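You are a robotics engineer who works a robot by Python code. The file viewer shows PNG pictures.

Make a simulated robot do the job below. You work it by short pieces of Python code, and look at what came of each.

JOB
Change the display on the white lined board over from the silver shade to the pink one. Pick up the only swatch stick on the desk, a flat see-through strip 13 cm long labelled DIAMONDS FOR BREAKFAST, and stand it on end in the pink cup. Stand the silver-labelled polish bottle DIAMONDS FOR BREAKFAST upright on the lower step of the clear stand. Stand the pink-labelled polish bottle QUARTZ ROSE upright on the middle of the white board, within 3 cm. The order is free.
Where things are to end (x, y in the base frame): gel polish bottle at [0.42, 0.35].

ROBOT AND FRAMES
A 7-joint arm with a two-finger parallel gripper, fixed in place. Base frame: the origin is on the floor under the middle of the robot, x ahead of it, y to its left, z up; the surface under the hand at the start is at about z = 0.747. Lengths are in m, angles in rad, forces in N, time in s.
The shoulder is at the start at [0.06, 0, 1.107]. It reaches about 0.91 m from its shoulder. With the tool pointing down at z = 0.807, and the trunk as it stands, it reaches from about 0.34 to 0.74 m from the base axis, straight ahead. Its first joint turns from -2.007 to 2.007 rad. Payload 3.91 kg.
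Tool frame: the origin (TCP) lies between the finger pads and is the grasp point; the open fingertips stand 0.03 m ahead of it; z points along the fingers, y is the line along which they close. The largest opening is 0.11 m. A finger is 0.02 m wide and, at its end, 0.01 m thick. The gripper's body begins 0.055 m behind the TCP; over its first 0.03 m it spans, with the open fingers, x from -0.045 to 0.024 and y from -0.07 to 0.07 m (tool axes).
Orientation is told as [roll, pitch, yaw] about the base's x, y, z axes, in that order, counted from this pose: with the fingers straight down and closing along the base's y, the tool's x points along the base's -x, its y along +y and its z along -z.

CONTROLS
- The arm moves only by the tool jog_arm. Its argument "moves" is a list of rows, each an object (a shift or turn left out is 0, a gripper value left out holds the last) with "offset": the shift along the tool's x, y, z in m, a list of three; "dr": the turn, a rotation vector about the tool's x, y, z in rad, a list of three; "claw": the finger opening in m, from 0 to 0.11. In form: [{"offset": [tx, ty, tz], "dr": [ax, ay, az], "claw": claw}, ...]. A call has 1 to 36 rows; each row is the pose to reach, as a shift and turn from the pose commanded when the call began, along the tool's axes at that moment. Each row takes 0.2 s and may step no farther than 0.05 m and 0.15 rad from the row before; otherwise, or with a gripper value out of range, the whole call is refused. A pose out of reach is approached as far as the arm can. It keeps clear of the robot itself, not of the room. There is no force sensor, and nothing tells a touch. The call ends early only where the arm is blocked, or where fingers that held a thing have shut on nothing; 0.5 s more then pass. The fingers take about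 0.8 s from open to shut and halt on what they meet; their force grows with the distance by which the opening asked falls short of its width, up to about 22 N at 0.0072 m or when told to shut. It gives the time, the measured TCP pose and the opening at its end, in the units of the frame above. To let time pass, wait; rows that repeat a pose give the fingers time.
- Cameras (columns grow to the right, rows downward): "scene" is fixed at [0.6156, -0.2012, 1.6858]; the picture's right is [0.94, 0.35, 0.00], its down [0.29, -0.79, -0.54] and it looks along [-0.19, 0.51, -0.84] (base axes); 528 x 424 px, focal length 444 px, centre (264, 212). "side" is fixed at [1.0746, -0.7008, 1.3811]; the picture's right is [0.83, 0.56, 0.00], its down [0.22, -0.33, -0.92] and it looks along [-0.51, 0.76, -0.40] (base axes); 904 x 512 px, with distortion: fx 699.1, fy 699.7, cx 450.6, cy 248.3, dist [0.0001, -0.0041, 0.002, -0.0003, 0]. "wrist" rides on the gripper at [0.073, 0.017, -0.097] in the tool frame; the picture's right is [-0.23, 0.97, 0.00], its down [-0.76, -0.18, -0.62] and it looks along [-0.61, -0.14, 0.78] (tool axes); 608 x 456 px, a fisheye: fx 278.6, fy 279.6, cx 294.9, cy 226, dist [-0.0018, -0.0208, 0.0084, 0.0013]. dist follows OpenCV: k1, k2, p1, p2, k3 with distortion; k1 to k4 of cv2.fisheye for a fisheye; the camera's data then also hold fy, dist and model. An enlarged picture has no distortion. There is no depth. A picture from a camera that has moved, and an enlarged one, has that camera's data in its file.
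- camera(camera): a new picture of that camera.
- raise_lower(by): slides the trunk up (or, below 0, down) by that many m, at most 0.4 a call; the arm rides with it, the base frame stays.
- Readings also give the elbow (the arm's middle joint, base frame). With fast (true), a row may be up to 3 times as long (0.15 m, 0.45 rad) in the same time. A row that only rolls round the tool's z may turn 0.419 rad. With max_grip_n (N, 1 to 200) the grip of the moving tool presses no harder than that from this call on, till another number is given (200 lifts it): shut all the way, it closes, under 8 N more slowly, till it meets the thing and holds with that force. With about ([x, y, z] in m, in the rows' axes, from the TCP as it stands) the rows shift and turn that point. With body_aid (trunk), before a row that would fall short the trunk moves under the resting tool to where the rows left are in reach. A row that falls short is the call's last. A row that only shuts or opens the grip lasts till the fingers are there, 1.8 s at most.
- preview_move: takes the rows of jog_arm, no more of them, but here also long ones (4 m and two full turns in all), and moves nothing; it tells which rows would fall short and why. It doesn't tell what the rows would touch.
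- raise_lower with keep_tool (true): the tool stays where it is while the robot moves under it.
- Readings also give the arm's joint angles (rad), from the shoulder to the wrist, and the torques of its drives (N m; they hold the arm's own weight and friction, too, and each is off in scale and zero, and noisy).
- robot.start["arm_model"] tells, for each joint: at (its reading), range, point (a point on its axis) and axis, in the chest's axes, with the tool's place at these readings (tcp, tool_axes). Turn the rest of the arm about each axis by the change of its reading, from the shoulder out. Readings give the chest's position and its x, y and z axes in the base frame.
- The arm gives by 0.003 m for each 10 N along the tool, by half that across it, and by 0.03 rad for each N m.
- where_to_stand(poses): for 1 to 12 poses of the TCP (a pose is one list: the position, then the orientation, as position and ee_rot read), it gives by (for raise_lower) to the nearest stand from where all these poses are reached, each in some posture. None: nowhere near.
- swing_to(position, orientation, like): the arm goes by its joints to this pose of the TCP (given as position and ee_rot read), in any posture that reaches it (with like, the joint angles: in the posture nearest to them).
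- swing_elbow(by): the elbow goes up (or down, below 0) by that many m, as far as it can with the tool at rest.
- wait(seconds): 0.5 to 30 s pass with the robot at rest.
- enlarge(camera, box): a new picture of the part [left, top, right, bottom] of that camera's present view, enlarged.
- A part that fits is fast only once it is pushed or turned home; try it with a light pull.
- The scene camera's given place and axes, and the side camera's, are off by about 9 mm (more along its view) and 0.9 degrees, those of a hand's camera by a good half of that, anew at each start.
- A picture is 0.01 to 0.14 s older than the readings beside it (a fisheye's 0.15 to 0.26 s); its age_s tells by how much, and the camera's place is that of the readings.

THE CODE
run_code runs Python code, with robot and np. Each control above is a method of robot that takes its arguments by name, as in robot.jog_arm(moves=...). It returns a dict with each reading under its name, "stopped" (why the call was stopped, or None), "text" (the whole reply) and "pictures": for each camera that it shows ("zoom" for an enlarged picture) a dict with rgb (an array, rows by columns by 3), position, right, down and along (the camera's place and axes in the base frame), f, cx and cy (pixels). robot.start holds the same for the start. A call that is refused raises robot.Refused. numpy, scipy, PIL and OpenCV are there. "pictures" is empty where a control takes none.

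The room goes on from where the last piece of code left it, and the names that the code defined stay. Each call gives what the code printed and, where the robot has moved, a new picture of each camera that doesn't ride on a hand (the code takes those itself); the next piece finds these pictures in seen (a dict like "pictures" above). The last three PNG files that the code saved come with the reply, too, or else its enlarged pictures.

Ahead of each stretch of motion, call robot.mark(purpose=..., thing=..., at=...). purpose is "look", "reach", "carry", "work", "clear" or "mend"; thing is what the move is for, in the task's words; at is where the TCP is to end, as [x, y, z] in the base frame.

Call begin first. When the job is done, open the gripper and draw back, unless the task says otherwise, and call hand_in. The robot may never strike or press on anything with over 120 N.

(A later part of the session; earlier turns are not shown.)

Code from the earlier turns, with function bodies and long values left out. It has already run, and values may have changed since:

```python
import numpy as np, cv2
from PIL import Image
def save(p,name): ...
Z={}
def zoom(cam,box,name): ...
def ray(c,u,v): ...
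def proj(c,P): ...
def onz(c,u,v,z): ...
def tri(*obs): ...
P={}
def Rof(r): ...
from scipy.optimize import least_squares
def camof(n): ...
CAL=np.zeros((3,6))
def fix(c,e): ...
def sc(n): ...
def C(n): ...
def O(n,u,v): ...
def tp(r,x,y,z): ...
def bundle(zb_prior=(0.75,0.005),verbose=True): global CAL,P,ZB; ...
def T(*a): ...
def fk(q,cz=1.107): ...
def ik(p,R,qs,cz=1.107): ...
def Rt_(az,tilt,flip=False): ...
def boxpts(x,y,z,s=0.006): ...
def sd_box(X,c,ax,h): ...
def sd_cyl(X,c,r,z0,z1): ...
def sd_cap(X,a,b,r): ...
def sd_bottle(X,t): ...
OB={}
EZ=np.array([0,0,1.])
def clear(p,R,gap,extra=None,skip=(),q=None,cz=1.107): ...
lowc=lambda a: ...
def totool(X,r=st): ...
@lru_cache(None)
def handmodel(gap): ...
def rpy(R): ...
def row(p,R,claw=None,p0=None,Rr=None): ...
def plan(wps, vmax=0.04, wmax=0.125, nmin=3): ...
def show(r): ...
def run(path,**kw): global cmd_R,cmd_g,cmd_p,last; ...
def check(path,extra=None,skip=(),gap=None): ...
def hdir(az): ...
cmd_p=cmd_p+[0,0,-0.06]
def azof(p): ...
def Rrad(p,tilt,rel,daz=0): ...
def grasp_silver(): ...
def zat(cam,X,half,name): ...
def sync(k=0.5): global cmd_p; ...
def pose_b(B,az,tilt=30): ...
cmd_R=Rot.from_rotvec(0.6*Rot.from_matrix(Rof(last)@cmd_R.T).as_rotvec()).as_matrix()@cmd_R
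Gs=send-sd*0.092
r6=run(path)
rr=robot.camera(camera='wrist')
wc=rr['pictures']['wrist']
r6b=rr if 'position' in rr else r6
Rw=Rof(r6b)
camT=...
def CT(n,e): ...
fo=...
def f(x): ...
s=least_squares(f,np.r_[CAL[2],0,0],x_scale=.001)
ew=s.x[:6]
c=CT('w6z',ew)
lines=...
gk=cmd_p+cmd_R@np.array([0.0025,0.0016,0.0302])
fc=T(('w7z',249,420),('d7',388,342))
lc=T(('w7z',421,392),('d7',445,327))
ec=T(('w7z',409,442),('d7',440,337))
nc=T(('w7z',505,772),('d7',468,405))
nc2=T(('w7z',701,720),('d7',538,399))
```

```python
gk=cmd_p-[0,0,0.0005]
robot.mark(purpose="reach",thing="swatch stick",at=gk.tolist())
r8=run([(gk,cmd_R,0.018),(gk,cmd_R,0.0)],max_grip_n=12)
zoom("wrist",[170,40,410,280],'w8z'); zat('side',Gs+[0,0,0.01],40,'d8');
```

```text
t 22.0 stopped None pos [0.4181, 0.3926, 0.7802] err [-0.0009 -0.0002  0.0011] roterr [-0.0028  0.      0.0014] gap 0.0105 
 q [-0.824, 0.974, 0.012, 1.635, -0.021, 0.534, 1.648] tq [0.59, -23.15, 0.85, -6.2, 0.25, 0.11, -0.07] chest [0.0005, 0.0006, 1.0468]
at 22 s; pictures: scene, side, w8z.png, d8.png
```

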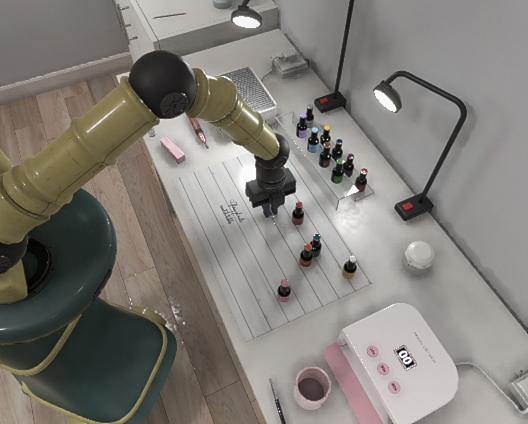

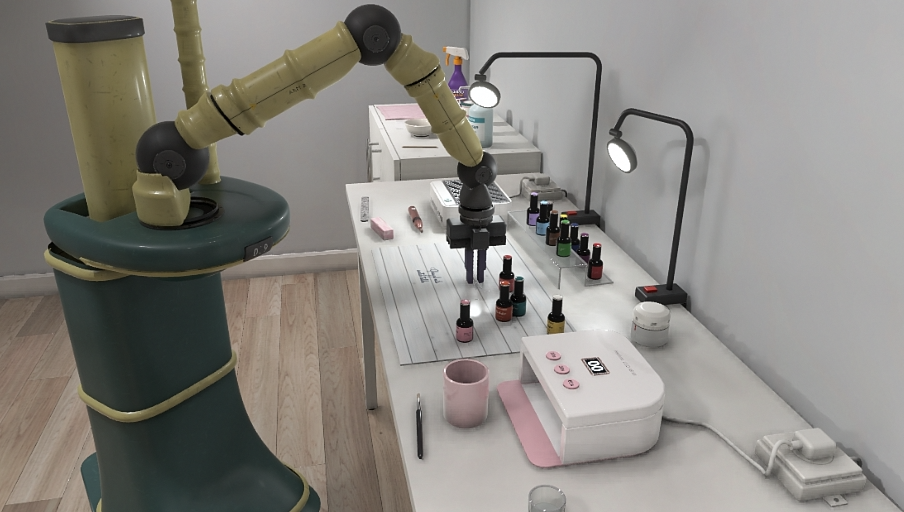

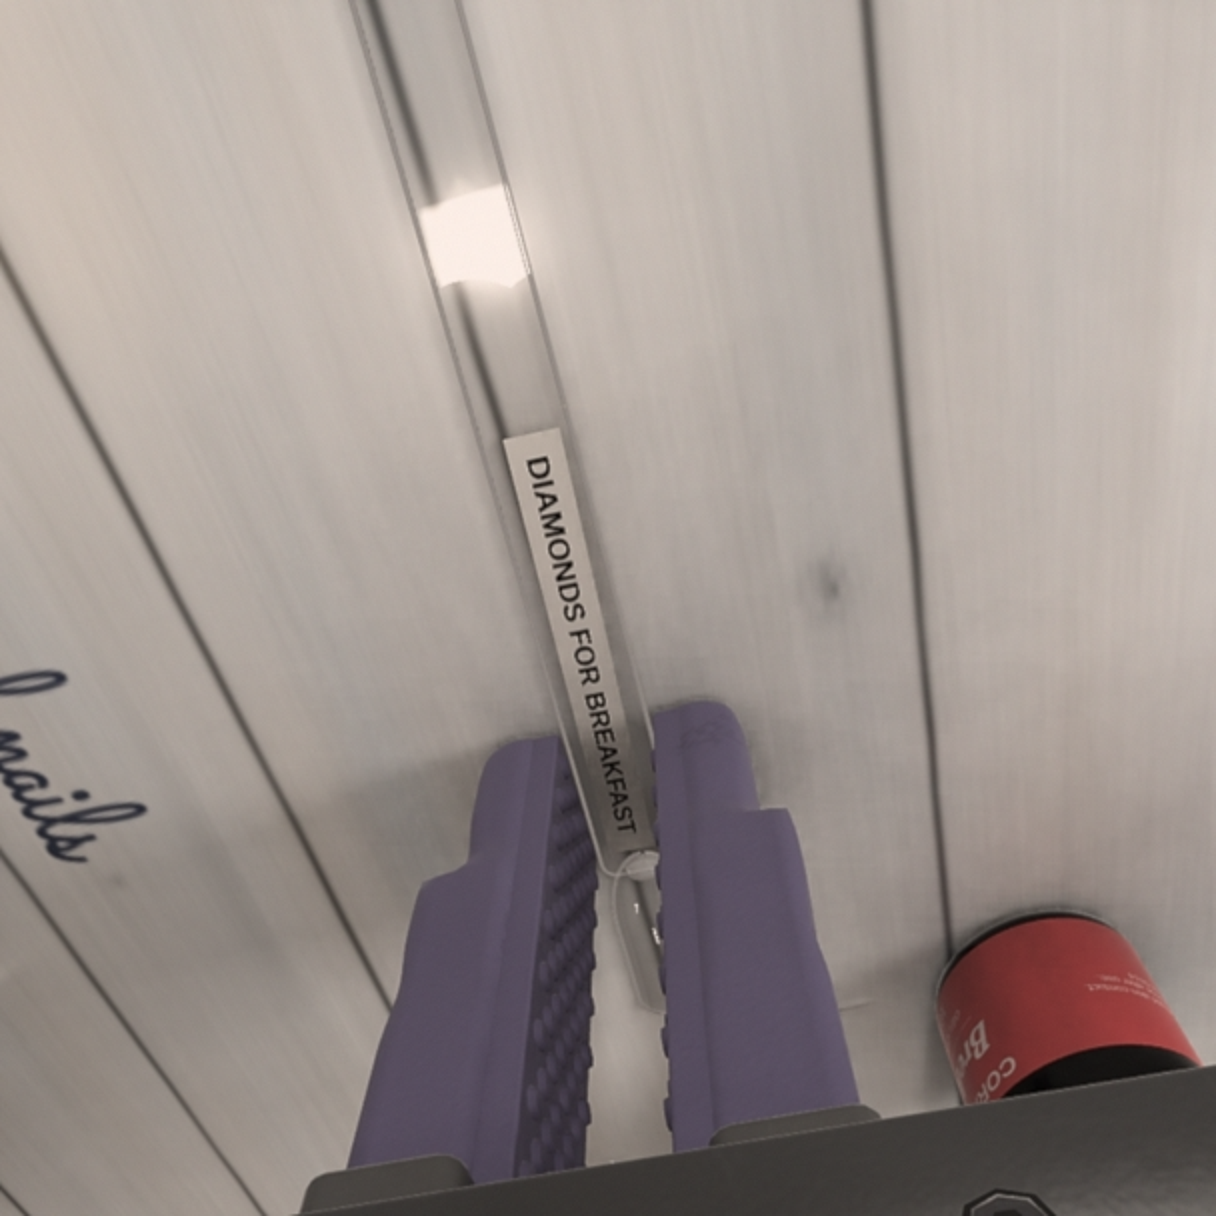

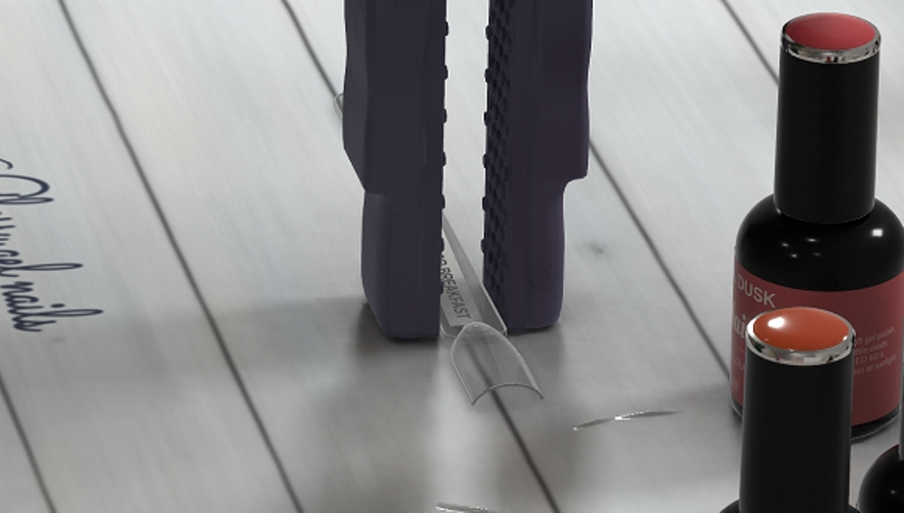

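```python
def circ(obs,x0,fixc=None):
    def f(x):
        c=x[:2] if fixc is None else fixc
        return [np.linalg.norm(onz(*O(*o),x[2])[:2]-c)-x[3] for o in obs]+list(1e-3*(x-x0))
    s=least_squares(f,x0,x_scale=.01); return s.x,np.abs(s.fun).max()
rim,e=circ([('s_cup',318,405),('s_cup',696,440),('s_cup',493,222),('s_cup',520,617),('d_cup',327,162),('d_cup',538,163),('d_cup',432,104),('d_cup',432,222)],np.array([.6335,.013,.823,.03])); print(rim,e)
print(circ([('s_cup',458,337),('s_cup',639,525),('s_cup',322,412),('s_cup',603,412)],np.array([*rim[:2],.755,.03]),rim[:2]))
print('outer base',circ([('d_cup',430,454),('d_cup',315,385),('d_cup',542,385),('s_cup',478,728),('s_cup',272,515)],np.array([*rim[:2],.75,.033]),rim[:2]))
w=robot.camera(camera='wrist')['pictures']['wrist']; Z['w8']=w; Image.fromarray(w['rgb']).resize((1216,912),Image.BICUBIC).save('w8.png')
zoom("side",[490,320,680,480],'d_uv'); zoom("scene",[310,290,470,424],'s_uv');
```

```text
[0.6334 0.0135 0.8234 0.0288] 0.00022135884409526727
(array([0.6334, 0.0135, 0.7529, 0.0281]), np.float64(0.0002883521830402934))
outer base (array([0.6334, 0.0135, 0.7497, 0.0319]), np.float64(0.00029993710159580134))
at 22 s; pictures: w8.png, d_uv.png, s_uv.png
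```

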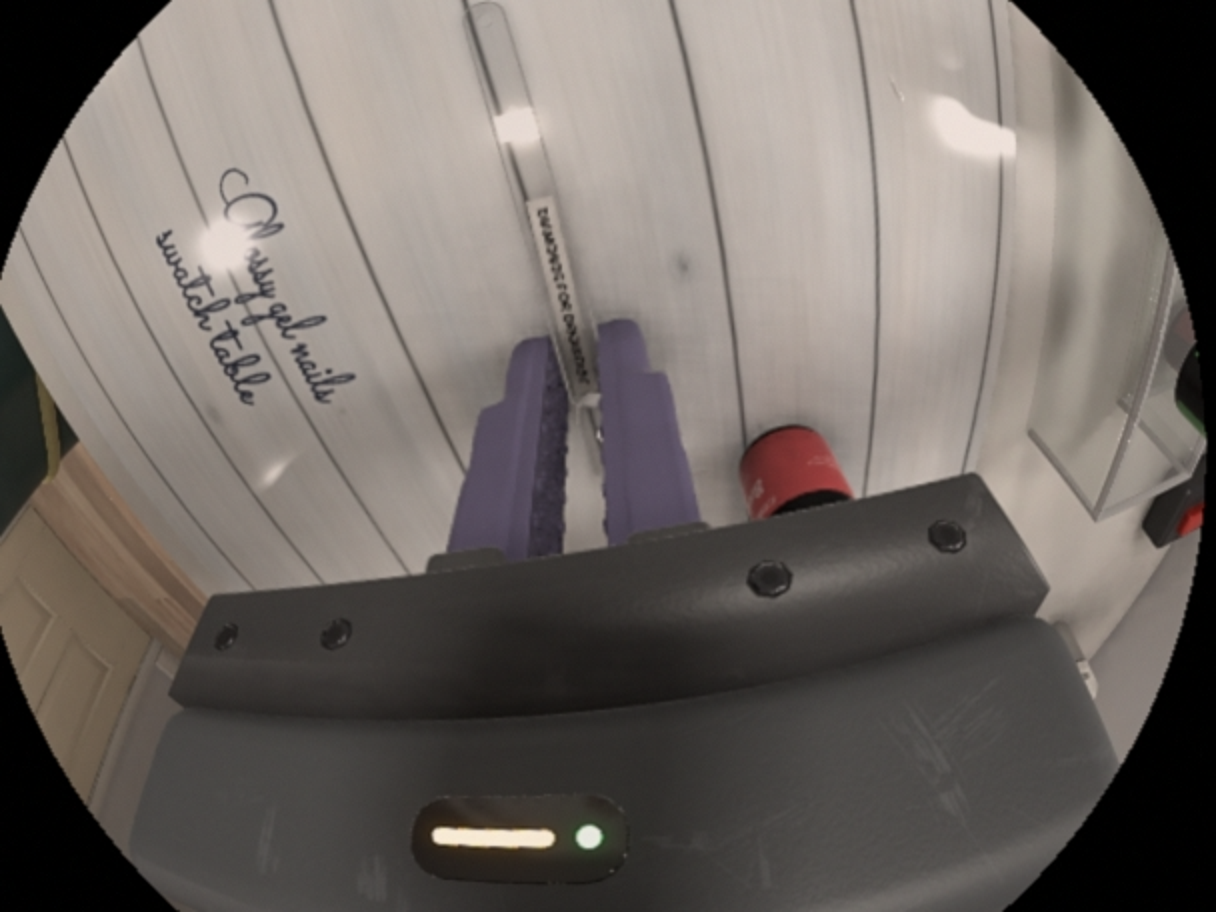

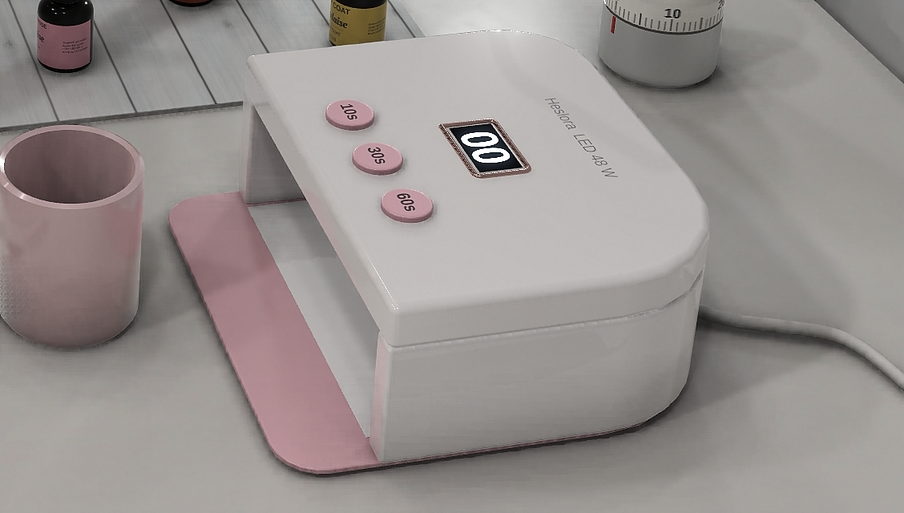

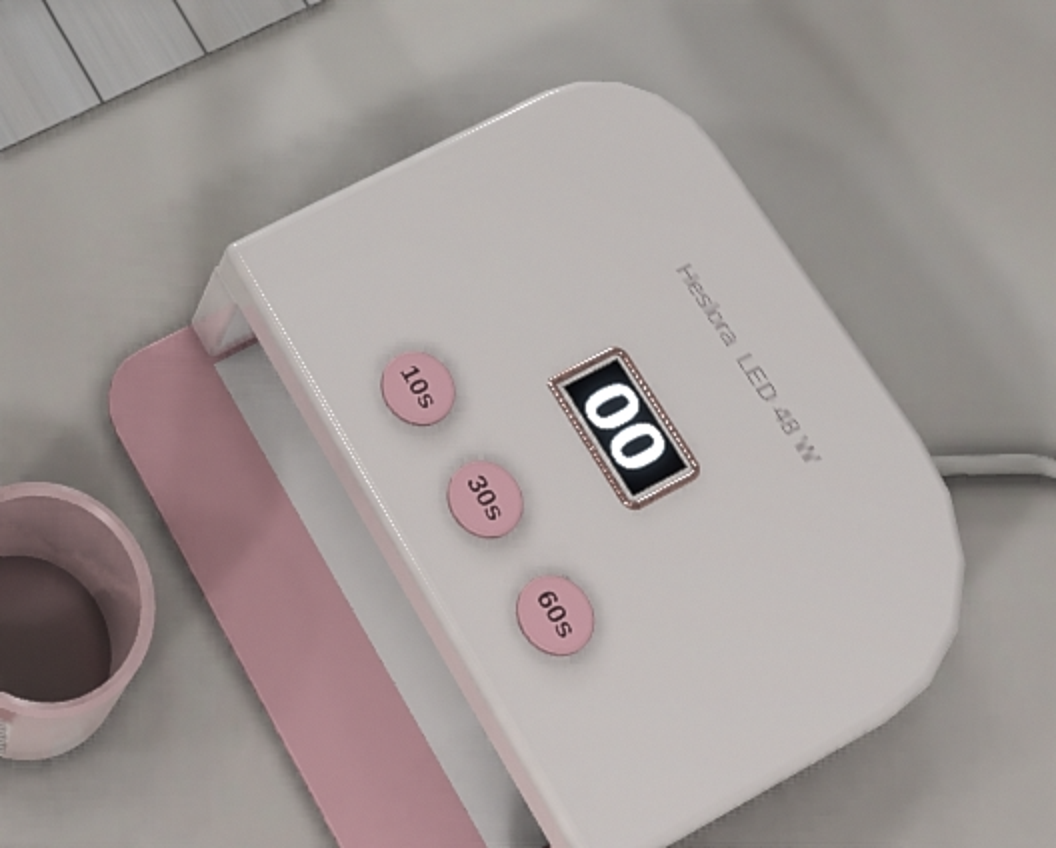

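```python
sync(0.6)
tipT=onz(CT('w8',ew),484/2,2/2,0.0285); print('handle end in tool',tipT)
print('uv corners',T(('s_uv',232,246),('d_uv',250,56)),T(('s_uv',418,386),('d_uv',349,113)))
OB['uv']=lambda X: sd_box(X,np.array([0.79,0.065,0.79]),[[-.7071,.7071,0],[.7071,.7071,0],EZ],[.11,.08,.048])
OB['desk']=lambda X: X[:,2]-0.747
stick=np.array([[x,0,0.0285,0.005] for x in np.linspace(-.035,tipT[0]-.005,20)])
CUP=np.array([0.6334,0.0135,0]); azc=azof(CUP); Rc=Rt_(azc,73)
def pose_s(z,d=0.002): return CUP+hdir(azc)*d+[0,0,z]-Rc@tipT
pa=pose_s(0.840); pf=pose_s(0.7535)
rel0=-45.8-azof(cmd_p)
wps=[(cmd_p+[0,0,0.035],cmd_R,0)]
for p,t in (([0.43,0.355,0.885],0.12),([0.49,0.26,0.935],0.42),([0.565,0.13,0.955],0.75),([0.62,0.035,0.95],0.96)):
    wps.append((np.array(p),Rrad(p,73*t,rel0*(1-t)),0))
path=plan(wps+[(pa,Rc,0)],vmax=0.035,wmax=0.11); check(path,stick,skip=('desk',))
print(pa,pf,clear(pf,Rc,0.024))
mc=min(clear(p,R,0.011,stick,skip=('desk',))[0] for p,R,g in path)
if mc[0]>0.012:
    robot.mark(purpose="carry",thing="swatch stick",at=pf.tolist())
    r9=run(path)
    w=robot.camera(camera='wrist')['pictures']['wrist']; Z['w9']=w; Image.fromarray(w['rgb']).resize((1216,912),Image.BICUBIC).save('w9.png')
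    zat('scene',CUP+[0,0,0.87],45,'s9'); zat('side',CUP+[0,0,0.88],130,'d9')
```

```text
handle end in tool [0.0925 0.0012 0.0285]
uv corners (array([0.66  , 0.132 , 0.8287]), [0.0001, 0.0001]) (array([0.7229, 0.1073, 0.8321]), [0.0001, 0.0001])
20 rows; min clearance (0.016, 'cup') ik err 0.0 q end [-0.5757  0.9297 -0.7099  2.2265 -0.0982 -1.1578  0.5873]
every row is in reach
[0.6352 0.0123 0.9368] [0.6352 0.0123 0.8503] [(0.008, 'cup'), (0.031, 'uv'), (0.032, 'desk')]
t 26.5 stopped None pos [0.6328, 0.0112, 0.94] err [-0.0024 -0.0011  0.0032] roterr [-0.0032 -0.002  -0.0031] gap 0.0105 
 q [-0.627, 0.953, -0.78, 2.236, -0.108, -1.164, 0.649] tq [0.14, -18.94, -6.22, -3.58, 0.74, -0.73, 0.0] chest [-0.0007, 0.0023, 1.047]
at 26 s; pictures: scene, side, w9.png, s9.png, d9.png
```

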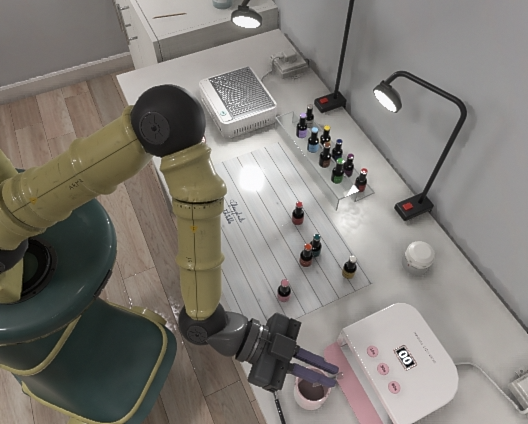

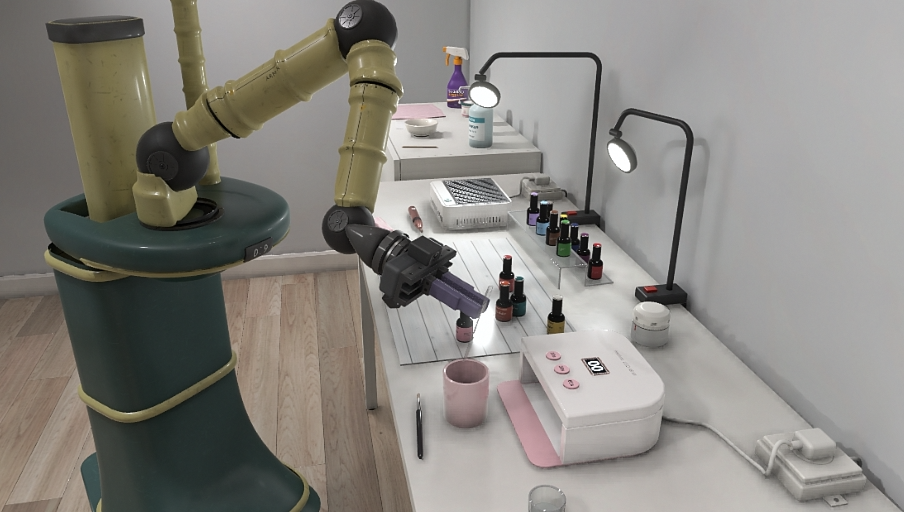

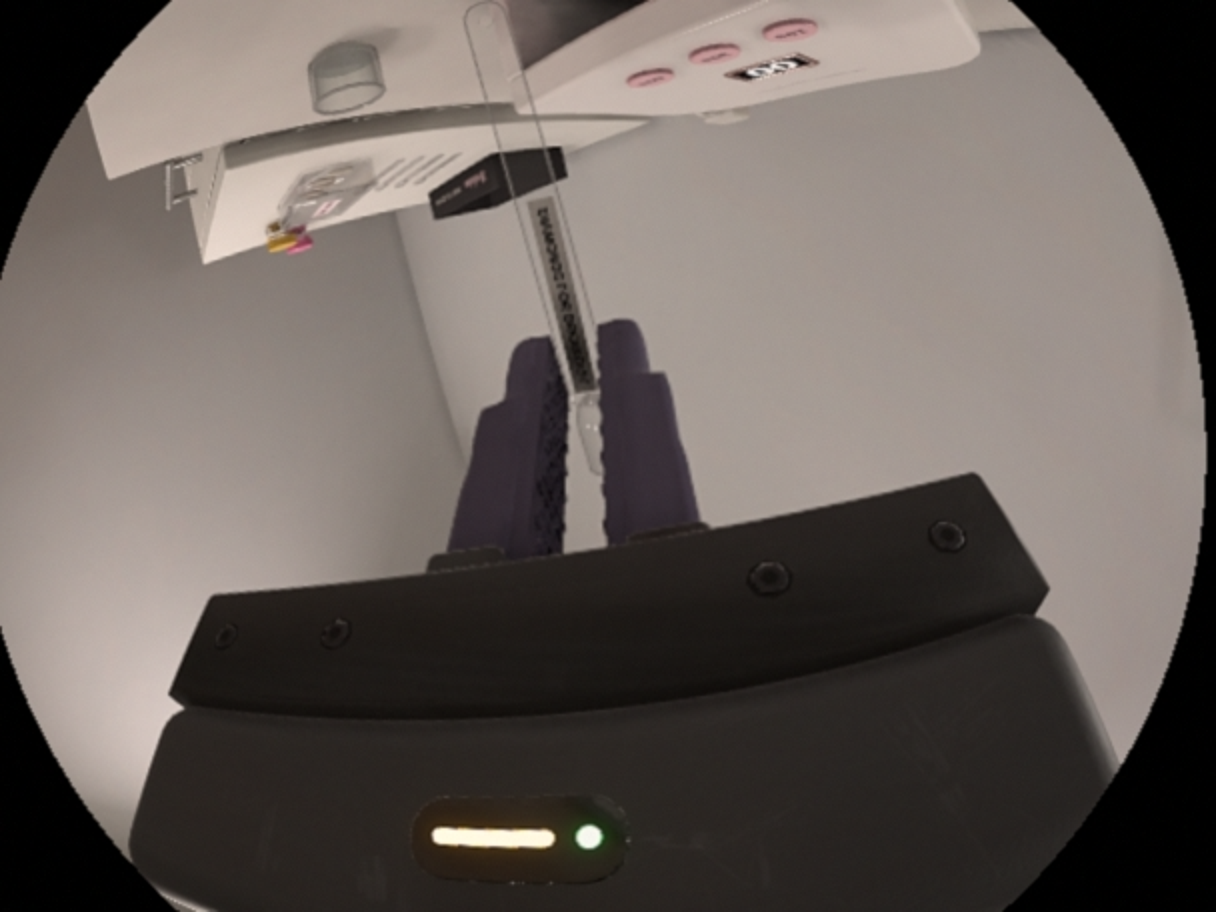

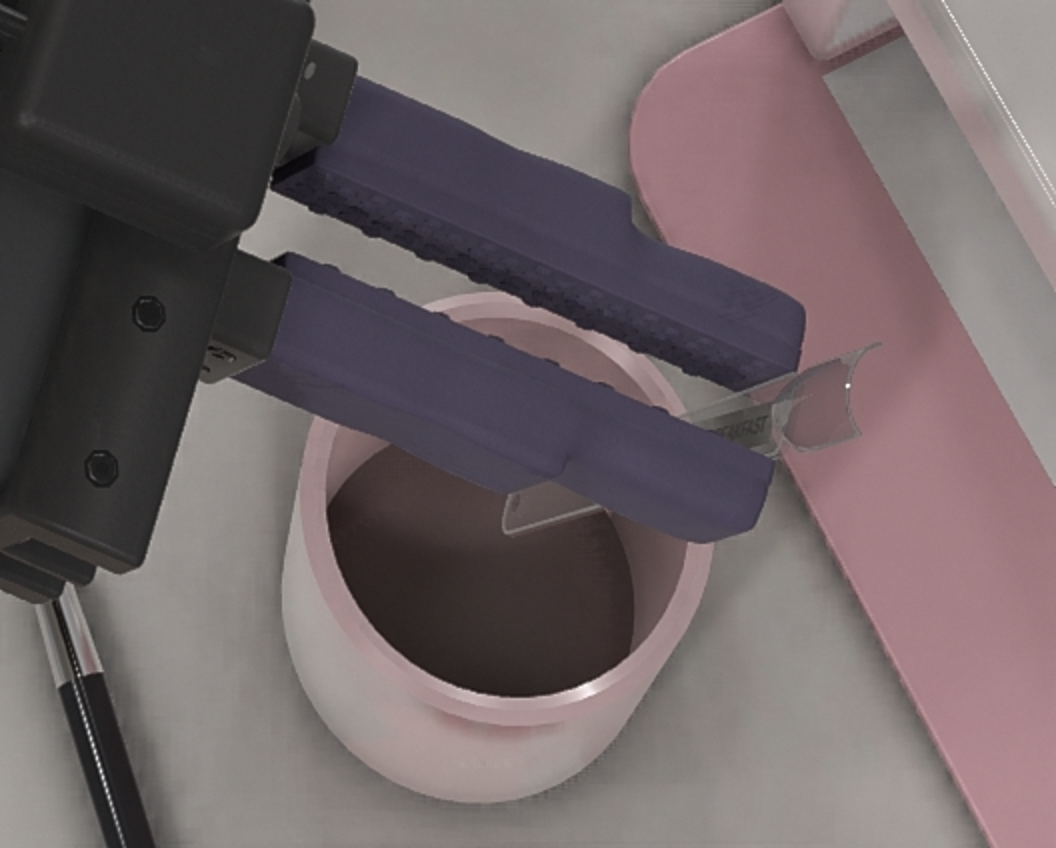

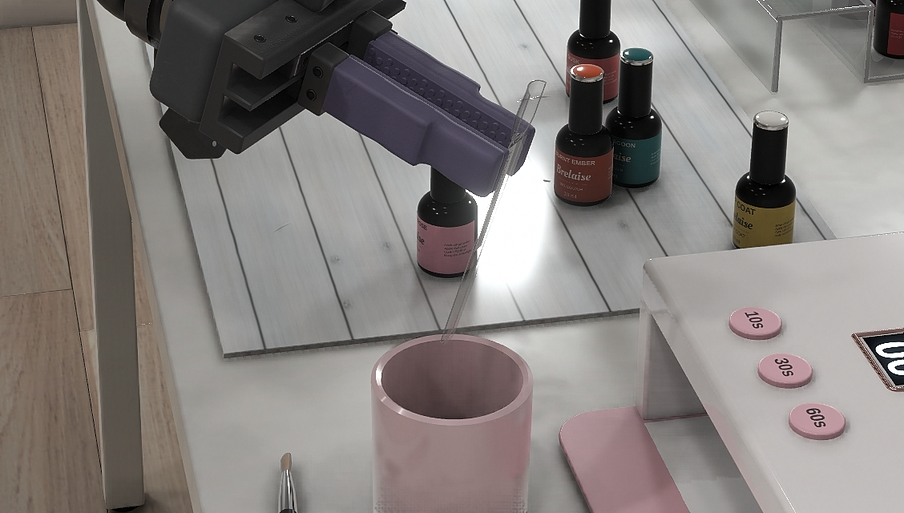

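```python
zat('side',CUP+[0,0,0.84],45,'d9b')
e=T(('s9',504,512),('d9',448,341)); print(e,tp(r9,*tipT), cmd_p+cmd_R@tipT)
print(T(('s9',862,436),('d9',529,94)),T(('s9',882,343),('d9',546,82)))
print(proj(C('d9b'),e[0]))
```

```text
(array([0.6335, 0.0076, 0.844 ]), [0.001, 0.001]) [0.6332 0.0121 0.8432] [0.6354 0.0135 0.84  ]
(array([0.6719, 0.002 , 0.9684]), [0.0, 0.0]) (array([0.6717, 0.0148, 0.9679]), [0.0001, 0.0001])
[433.3404 260.7073]
at 26 s; pictures: d9b.png
```

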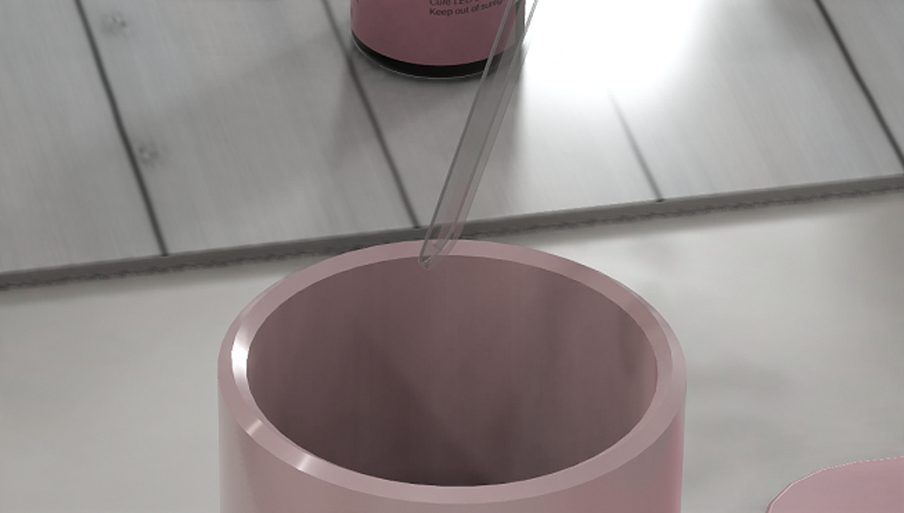

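```python
e=T(('s9',507,535),('d9b',425,269))[0]+[0,0.004,0]; print(e)
pf=cmd_p+(CUP+hdir(azc)*0.003+[0,0,0.7535]-e)
print(pf-cmd_p)
robot.mark(purpose="carry",thing="swatch stick",at=pf.tolist())
r10=run(plan([(pf+[0,0,0.05],cmd_R,0),(pf,cmd_R,0)],vmax=0.016))
w=robot.camera(camera='wrist')['pictures']['wrist']; Z['w10']=w; Image.fromarray(w['rgb']).resize((1216,912),Image.BICUBIC).save('w10.png')
zat('scene',CUP+[0,0,0.82],40,'s10'); zat('side',CUP+[0,0,0.83],75,'d10');
```

```text
[0.6342 0.0077 0.8449]
[ 0.0022  0.0058 -0.0914]
t 28.5 stopped None pos [0.6348, 0.0172, 0.8493] err [-0.0026 -0.0009  0.0038] roterr [-0.0029 -0.001  -0.0051] gap 0.0104 
 q [-0.588, 1.192, -0.674, 2.152, 0.051, -1.278, 0.654] tq [-0.32, -19.35, -5.53, -2.42, 0.6, -0.6, -0.09] chest [-0.0006, 0.0022, 1.0473]
at 28 s; pictures: scene, side, w10.png, s10.png, d10.png
```

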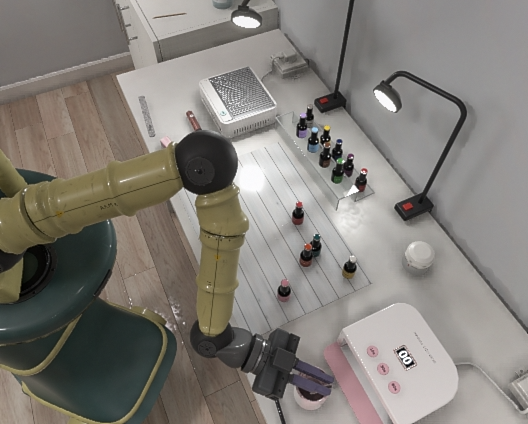

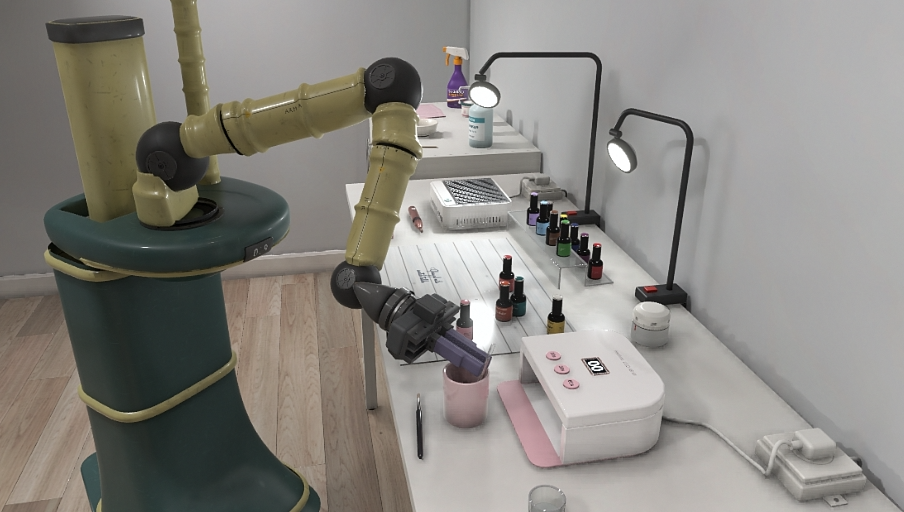

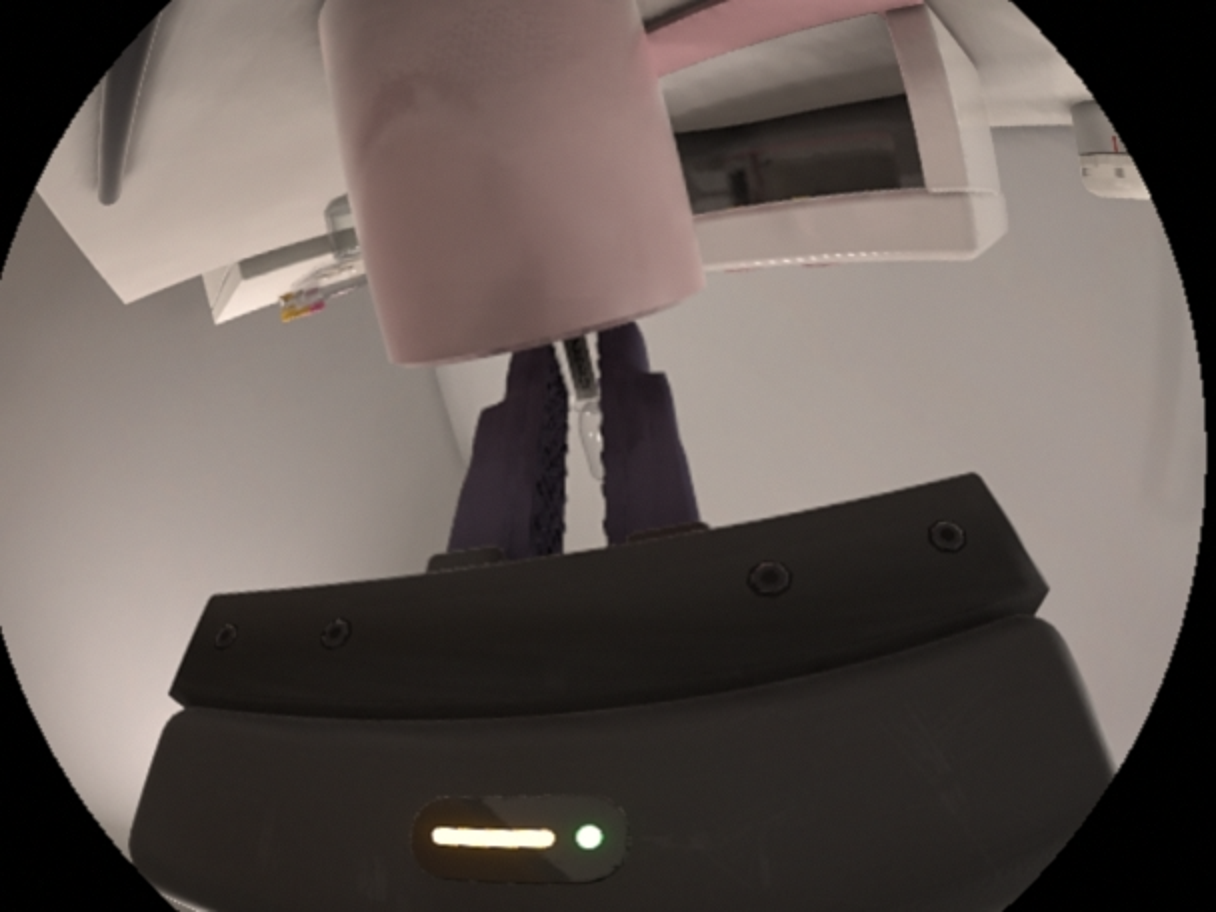

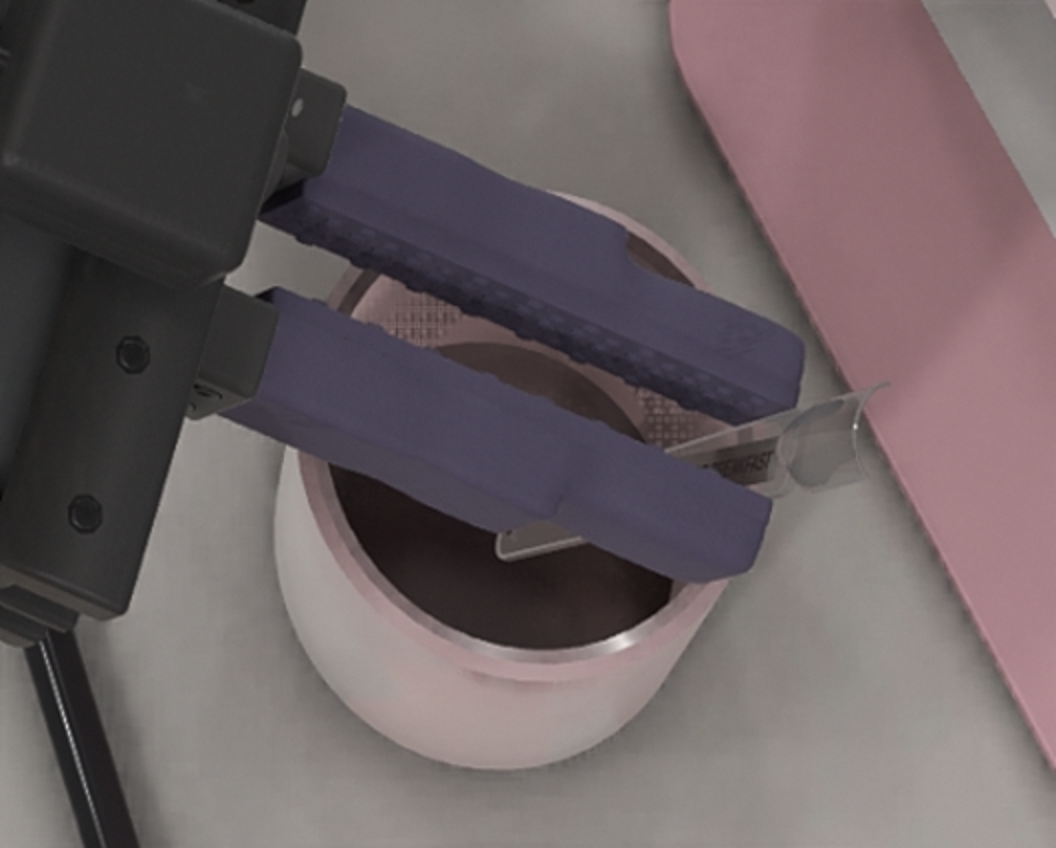

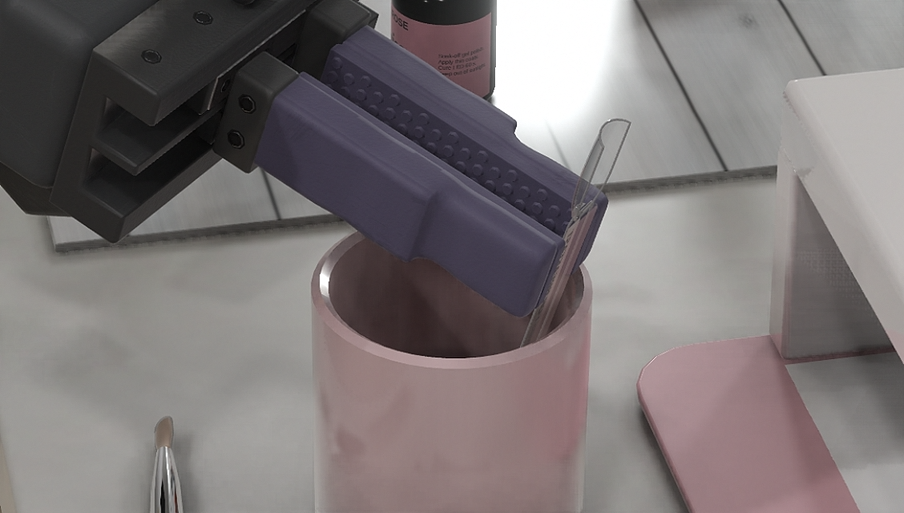

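```python
robot.mark(purpose="clear",thing="swatch stick",at=(cmd_p+[-0.04,0,0.03]).tolist())
run([(cmd_p,cmd_R,0.017),(cmd_p,cmd_R,0.03)])
sync(0.9)
zat('side',CUP+[0,0,0.83],75,'d11')
OB['stick']=lambda X: sd_cap(X,[0.636,0.0135,0.753],[0.68,0.0135,0.876],0.007)
azp=26; Rp=Rt_(azp,45)
def grasp_pink(): return np.array([*P['pink'][:2],0.802])+0.007*hdir(azp)-Rp[:,2]*0.03
prep=grasp_pink()-Rp[:,2]*0.05
path=plan([(cmd_p+[-0.035,0.0,0.025],cmd_R,0.034),(np.array([0.53,0.06,0.895]),Rrad([0.53,0.06],62,0),0.04),(prep,Rp,0.04)],vmax=0.035)
check(path); print([clear(p,R,0.04)[0] for p,R,g in path])
```

```text
t 29.2 stopped None pos [0.6351, 0.0175, 0.8491] err [-0.0023 -0.0006  0.0036] roterr [-0.0034 -0.002  -0.004 ] gap 0.0296 
 q [-0.59, 1.192, -0.674, 2.15, 0.051, -1.276, 0.653] tq [0.54, -21.43, -7.07, -2.52, 0.69, -0.69, -0.06] chest [-0.0006, 0.0023, 1.0472]
10 rows; min clearance (0.01, 'stick') ik err 0.0 q end [-0.9044  0.8521 -0.6653  2.4777 -0.4325 -0.9672  0.5951]
every row is in reach
[(0.013, 'stick'), (0.026, 'cup'), (0.038, 'cup'), (0.049, 'cup'), (0.066, 'cup'), (0.081, 'pink'), (0.058, 'pink'), (0.039, 'pink'), (0.031, 'pink'), (0.03, 'pink')]
at 29 s; pictures: scene, side, d11.png
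```

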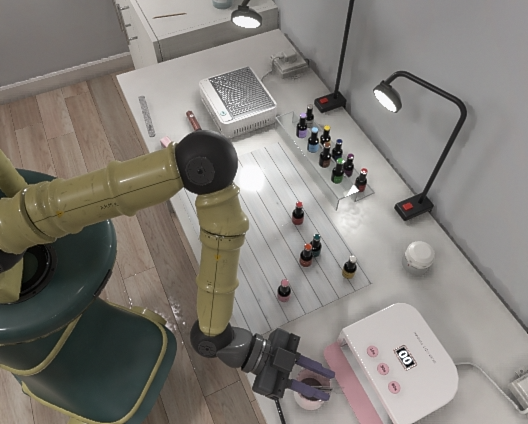

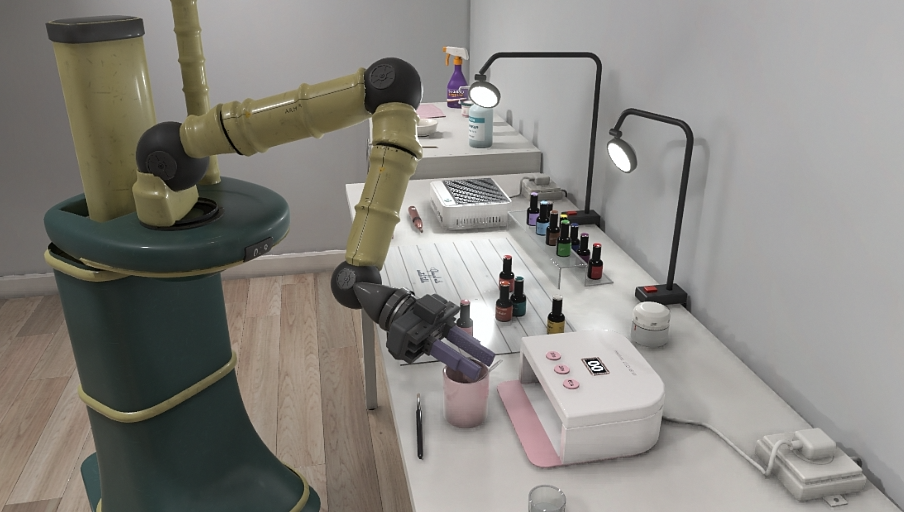

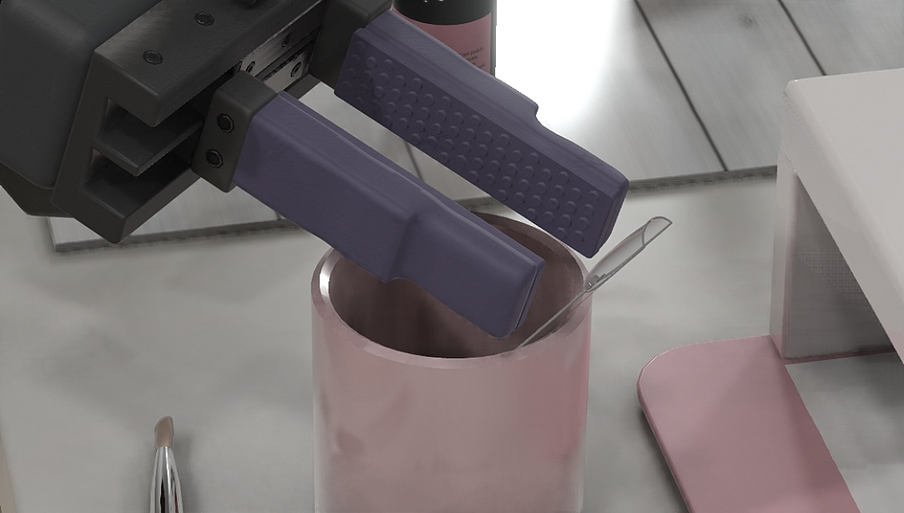

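```python
zat('scene',CUP+[0,0,0.82],40,'s11'); zat('side',CUP+[0.02,0,0.83],50,'d11b');
```

```text
at 29 s; pictures: s11.png, d11b.png
```

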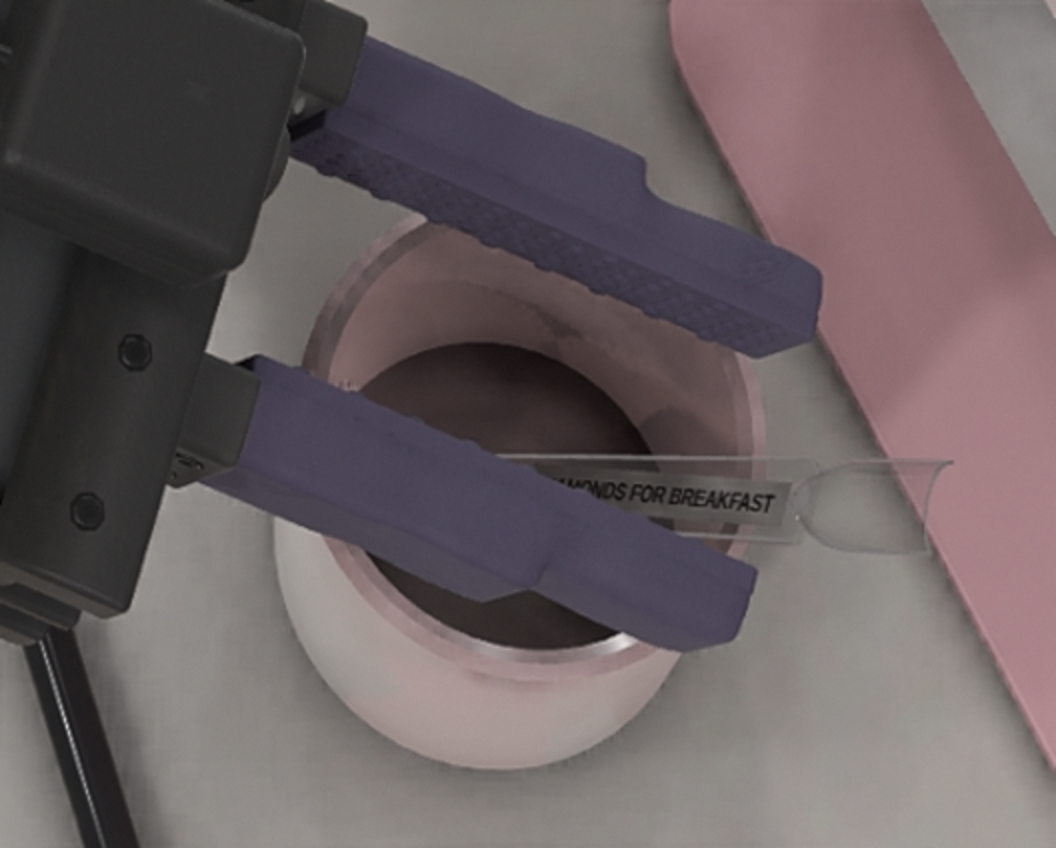

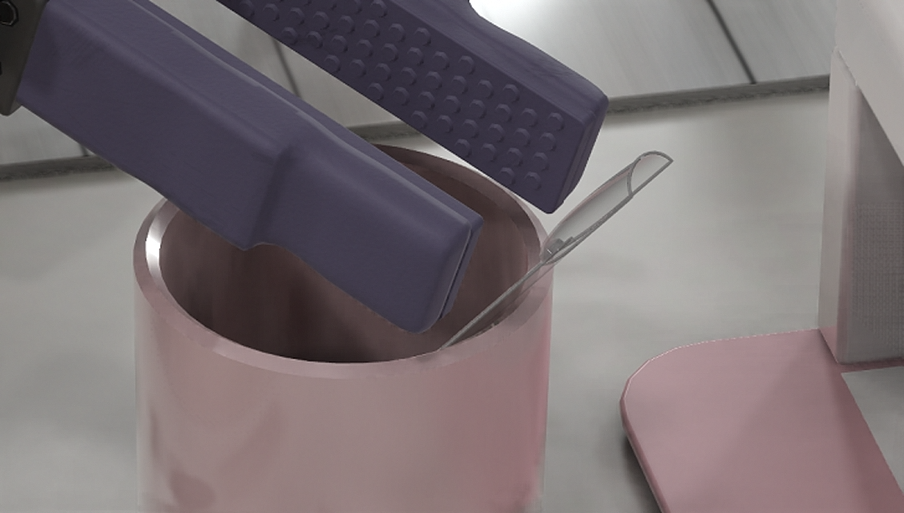

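```python
top=(T(('s11',930,555),('d11b',630,195))[0]+T(('s11',952,461),('d11b',672,160))[0])/2; print(top,np.degrees(np.arccos((top[2]-0.753)/0.13)))
OB['stick']=lambda X: sd_cap(X,[0.607,0.016,0.753],top,0.007)
azp=24; Rp=Rt_(azp,38)
def grasp_pink(): return np.array([*P['pink'][:2],0.801])+0.007*hdir(azp)-Rp[:,2]*0.03
prep=grasp_pink()-Rp[:,2]*0.05
path=plan([(cmd_p+[-0.03,0.0,0.028],cmd_R,0.034),(np.array([0.535,0.065,0.897]),Rrad([0.535,0.065],59,0),0.04),(prep,Rp,0.04)],vmax=0.035)
check(path); print([clear(p,R,0.04)[0] for p,R,g in path])
robot.mark(purpose="reach",thing="pink-labelled polish bottle QUARTZ ROSE",at=grasp_pink().tolist())
r12=run(path)
zoom("wrist",[190,60,410,280],'w12z'); zat('scene',CUP+[0,0,0.82],40,'s12'); zat('side',P['pink']+[0,0,0.0],75,'d12');
```

```text
[0.687  0.0137 0.8568] 36.988886938082494
10 rows; min clearance (0.012, 'stick') ik err 0.0 q end [-0.8886  0.7651 -0.6269  2.4018 -0.5305 -0.7022  0.6795]
every row is in reach
[(0.015, 'cup'), (0.03, 'cup'), (0.041, 'cup'), (0.05, 'cup'), (0.066, 'cup'), (0.077, 'pink'), (0.054, 'pink'), (0.036, 'pink'), (0.03, 'pink'), (0.029, 'pink')]
t 31.7 stopped None pos [0.4793, 0.1759, 0.8638] err [-0.0028  0.0026 -0.0002] roterr [-0.0099 -0.0031 -0.0029] gap 0.0406 
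 q [-0.904, 0.764, -0.628, 2.403, -0.513, -0.691, 0.674] tq [0.81, -17.19, -3.19, -3.33, 0.44, -0.35, -0.02] chest [-0.0007, 0.0024, 1.0475]
at 32 s; pictures: scene, side, w12z.png, s12.png, d12.png
```

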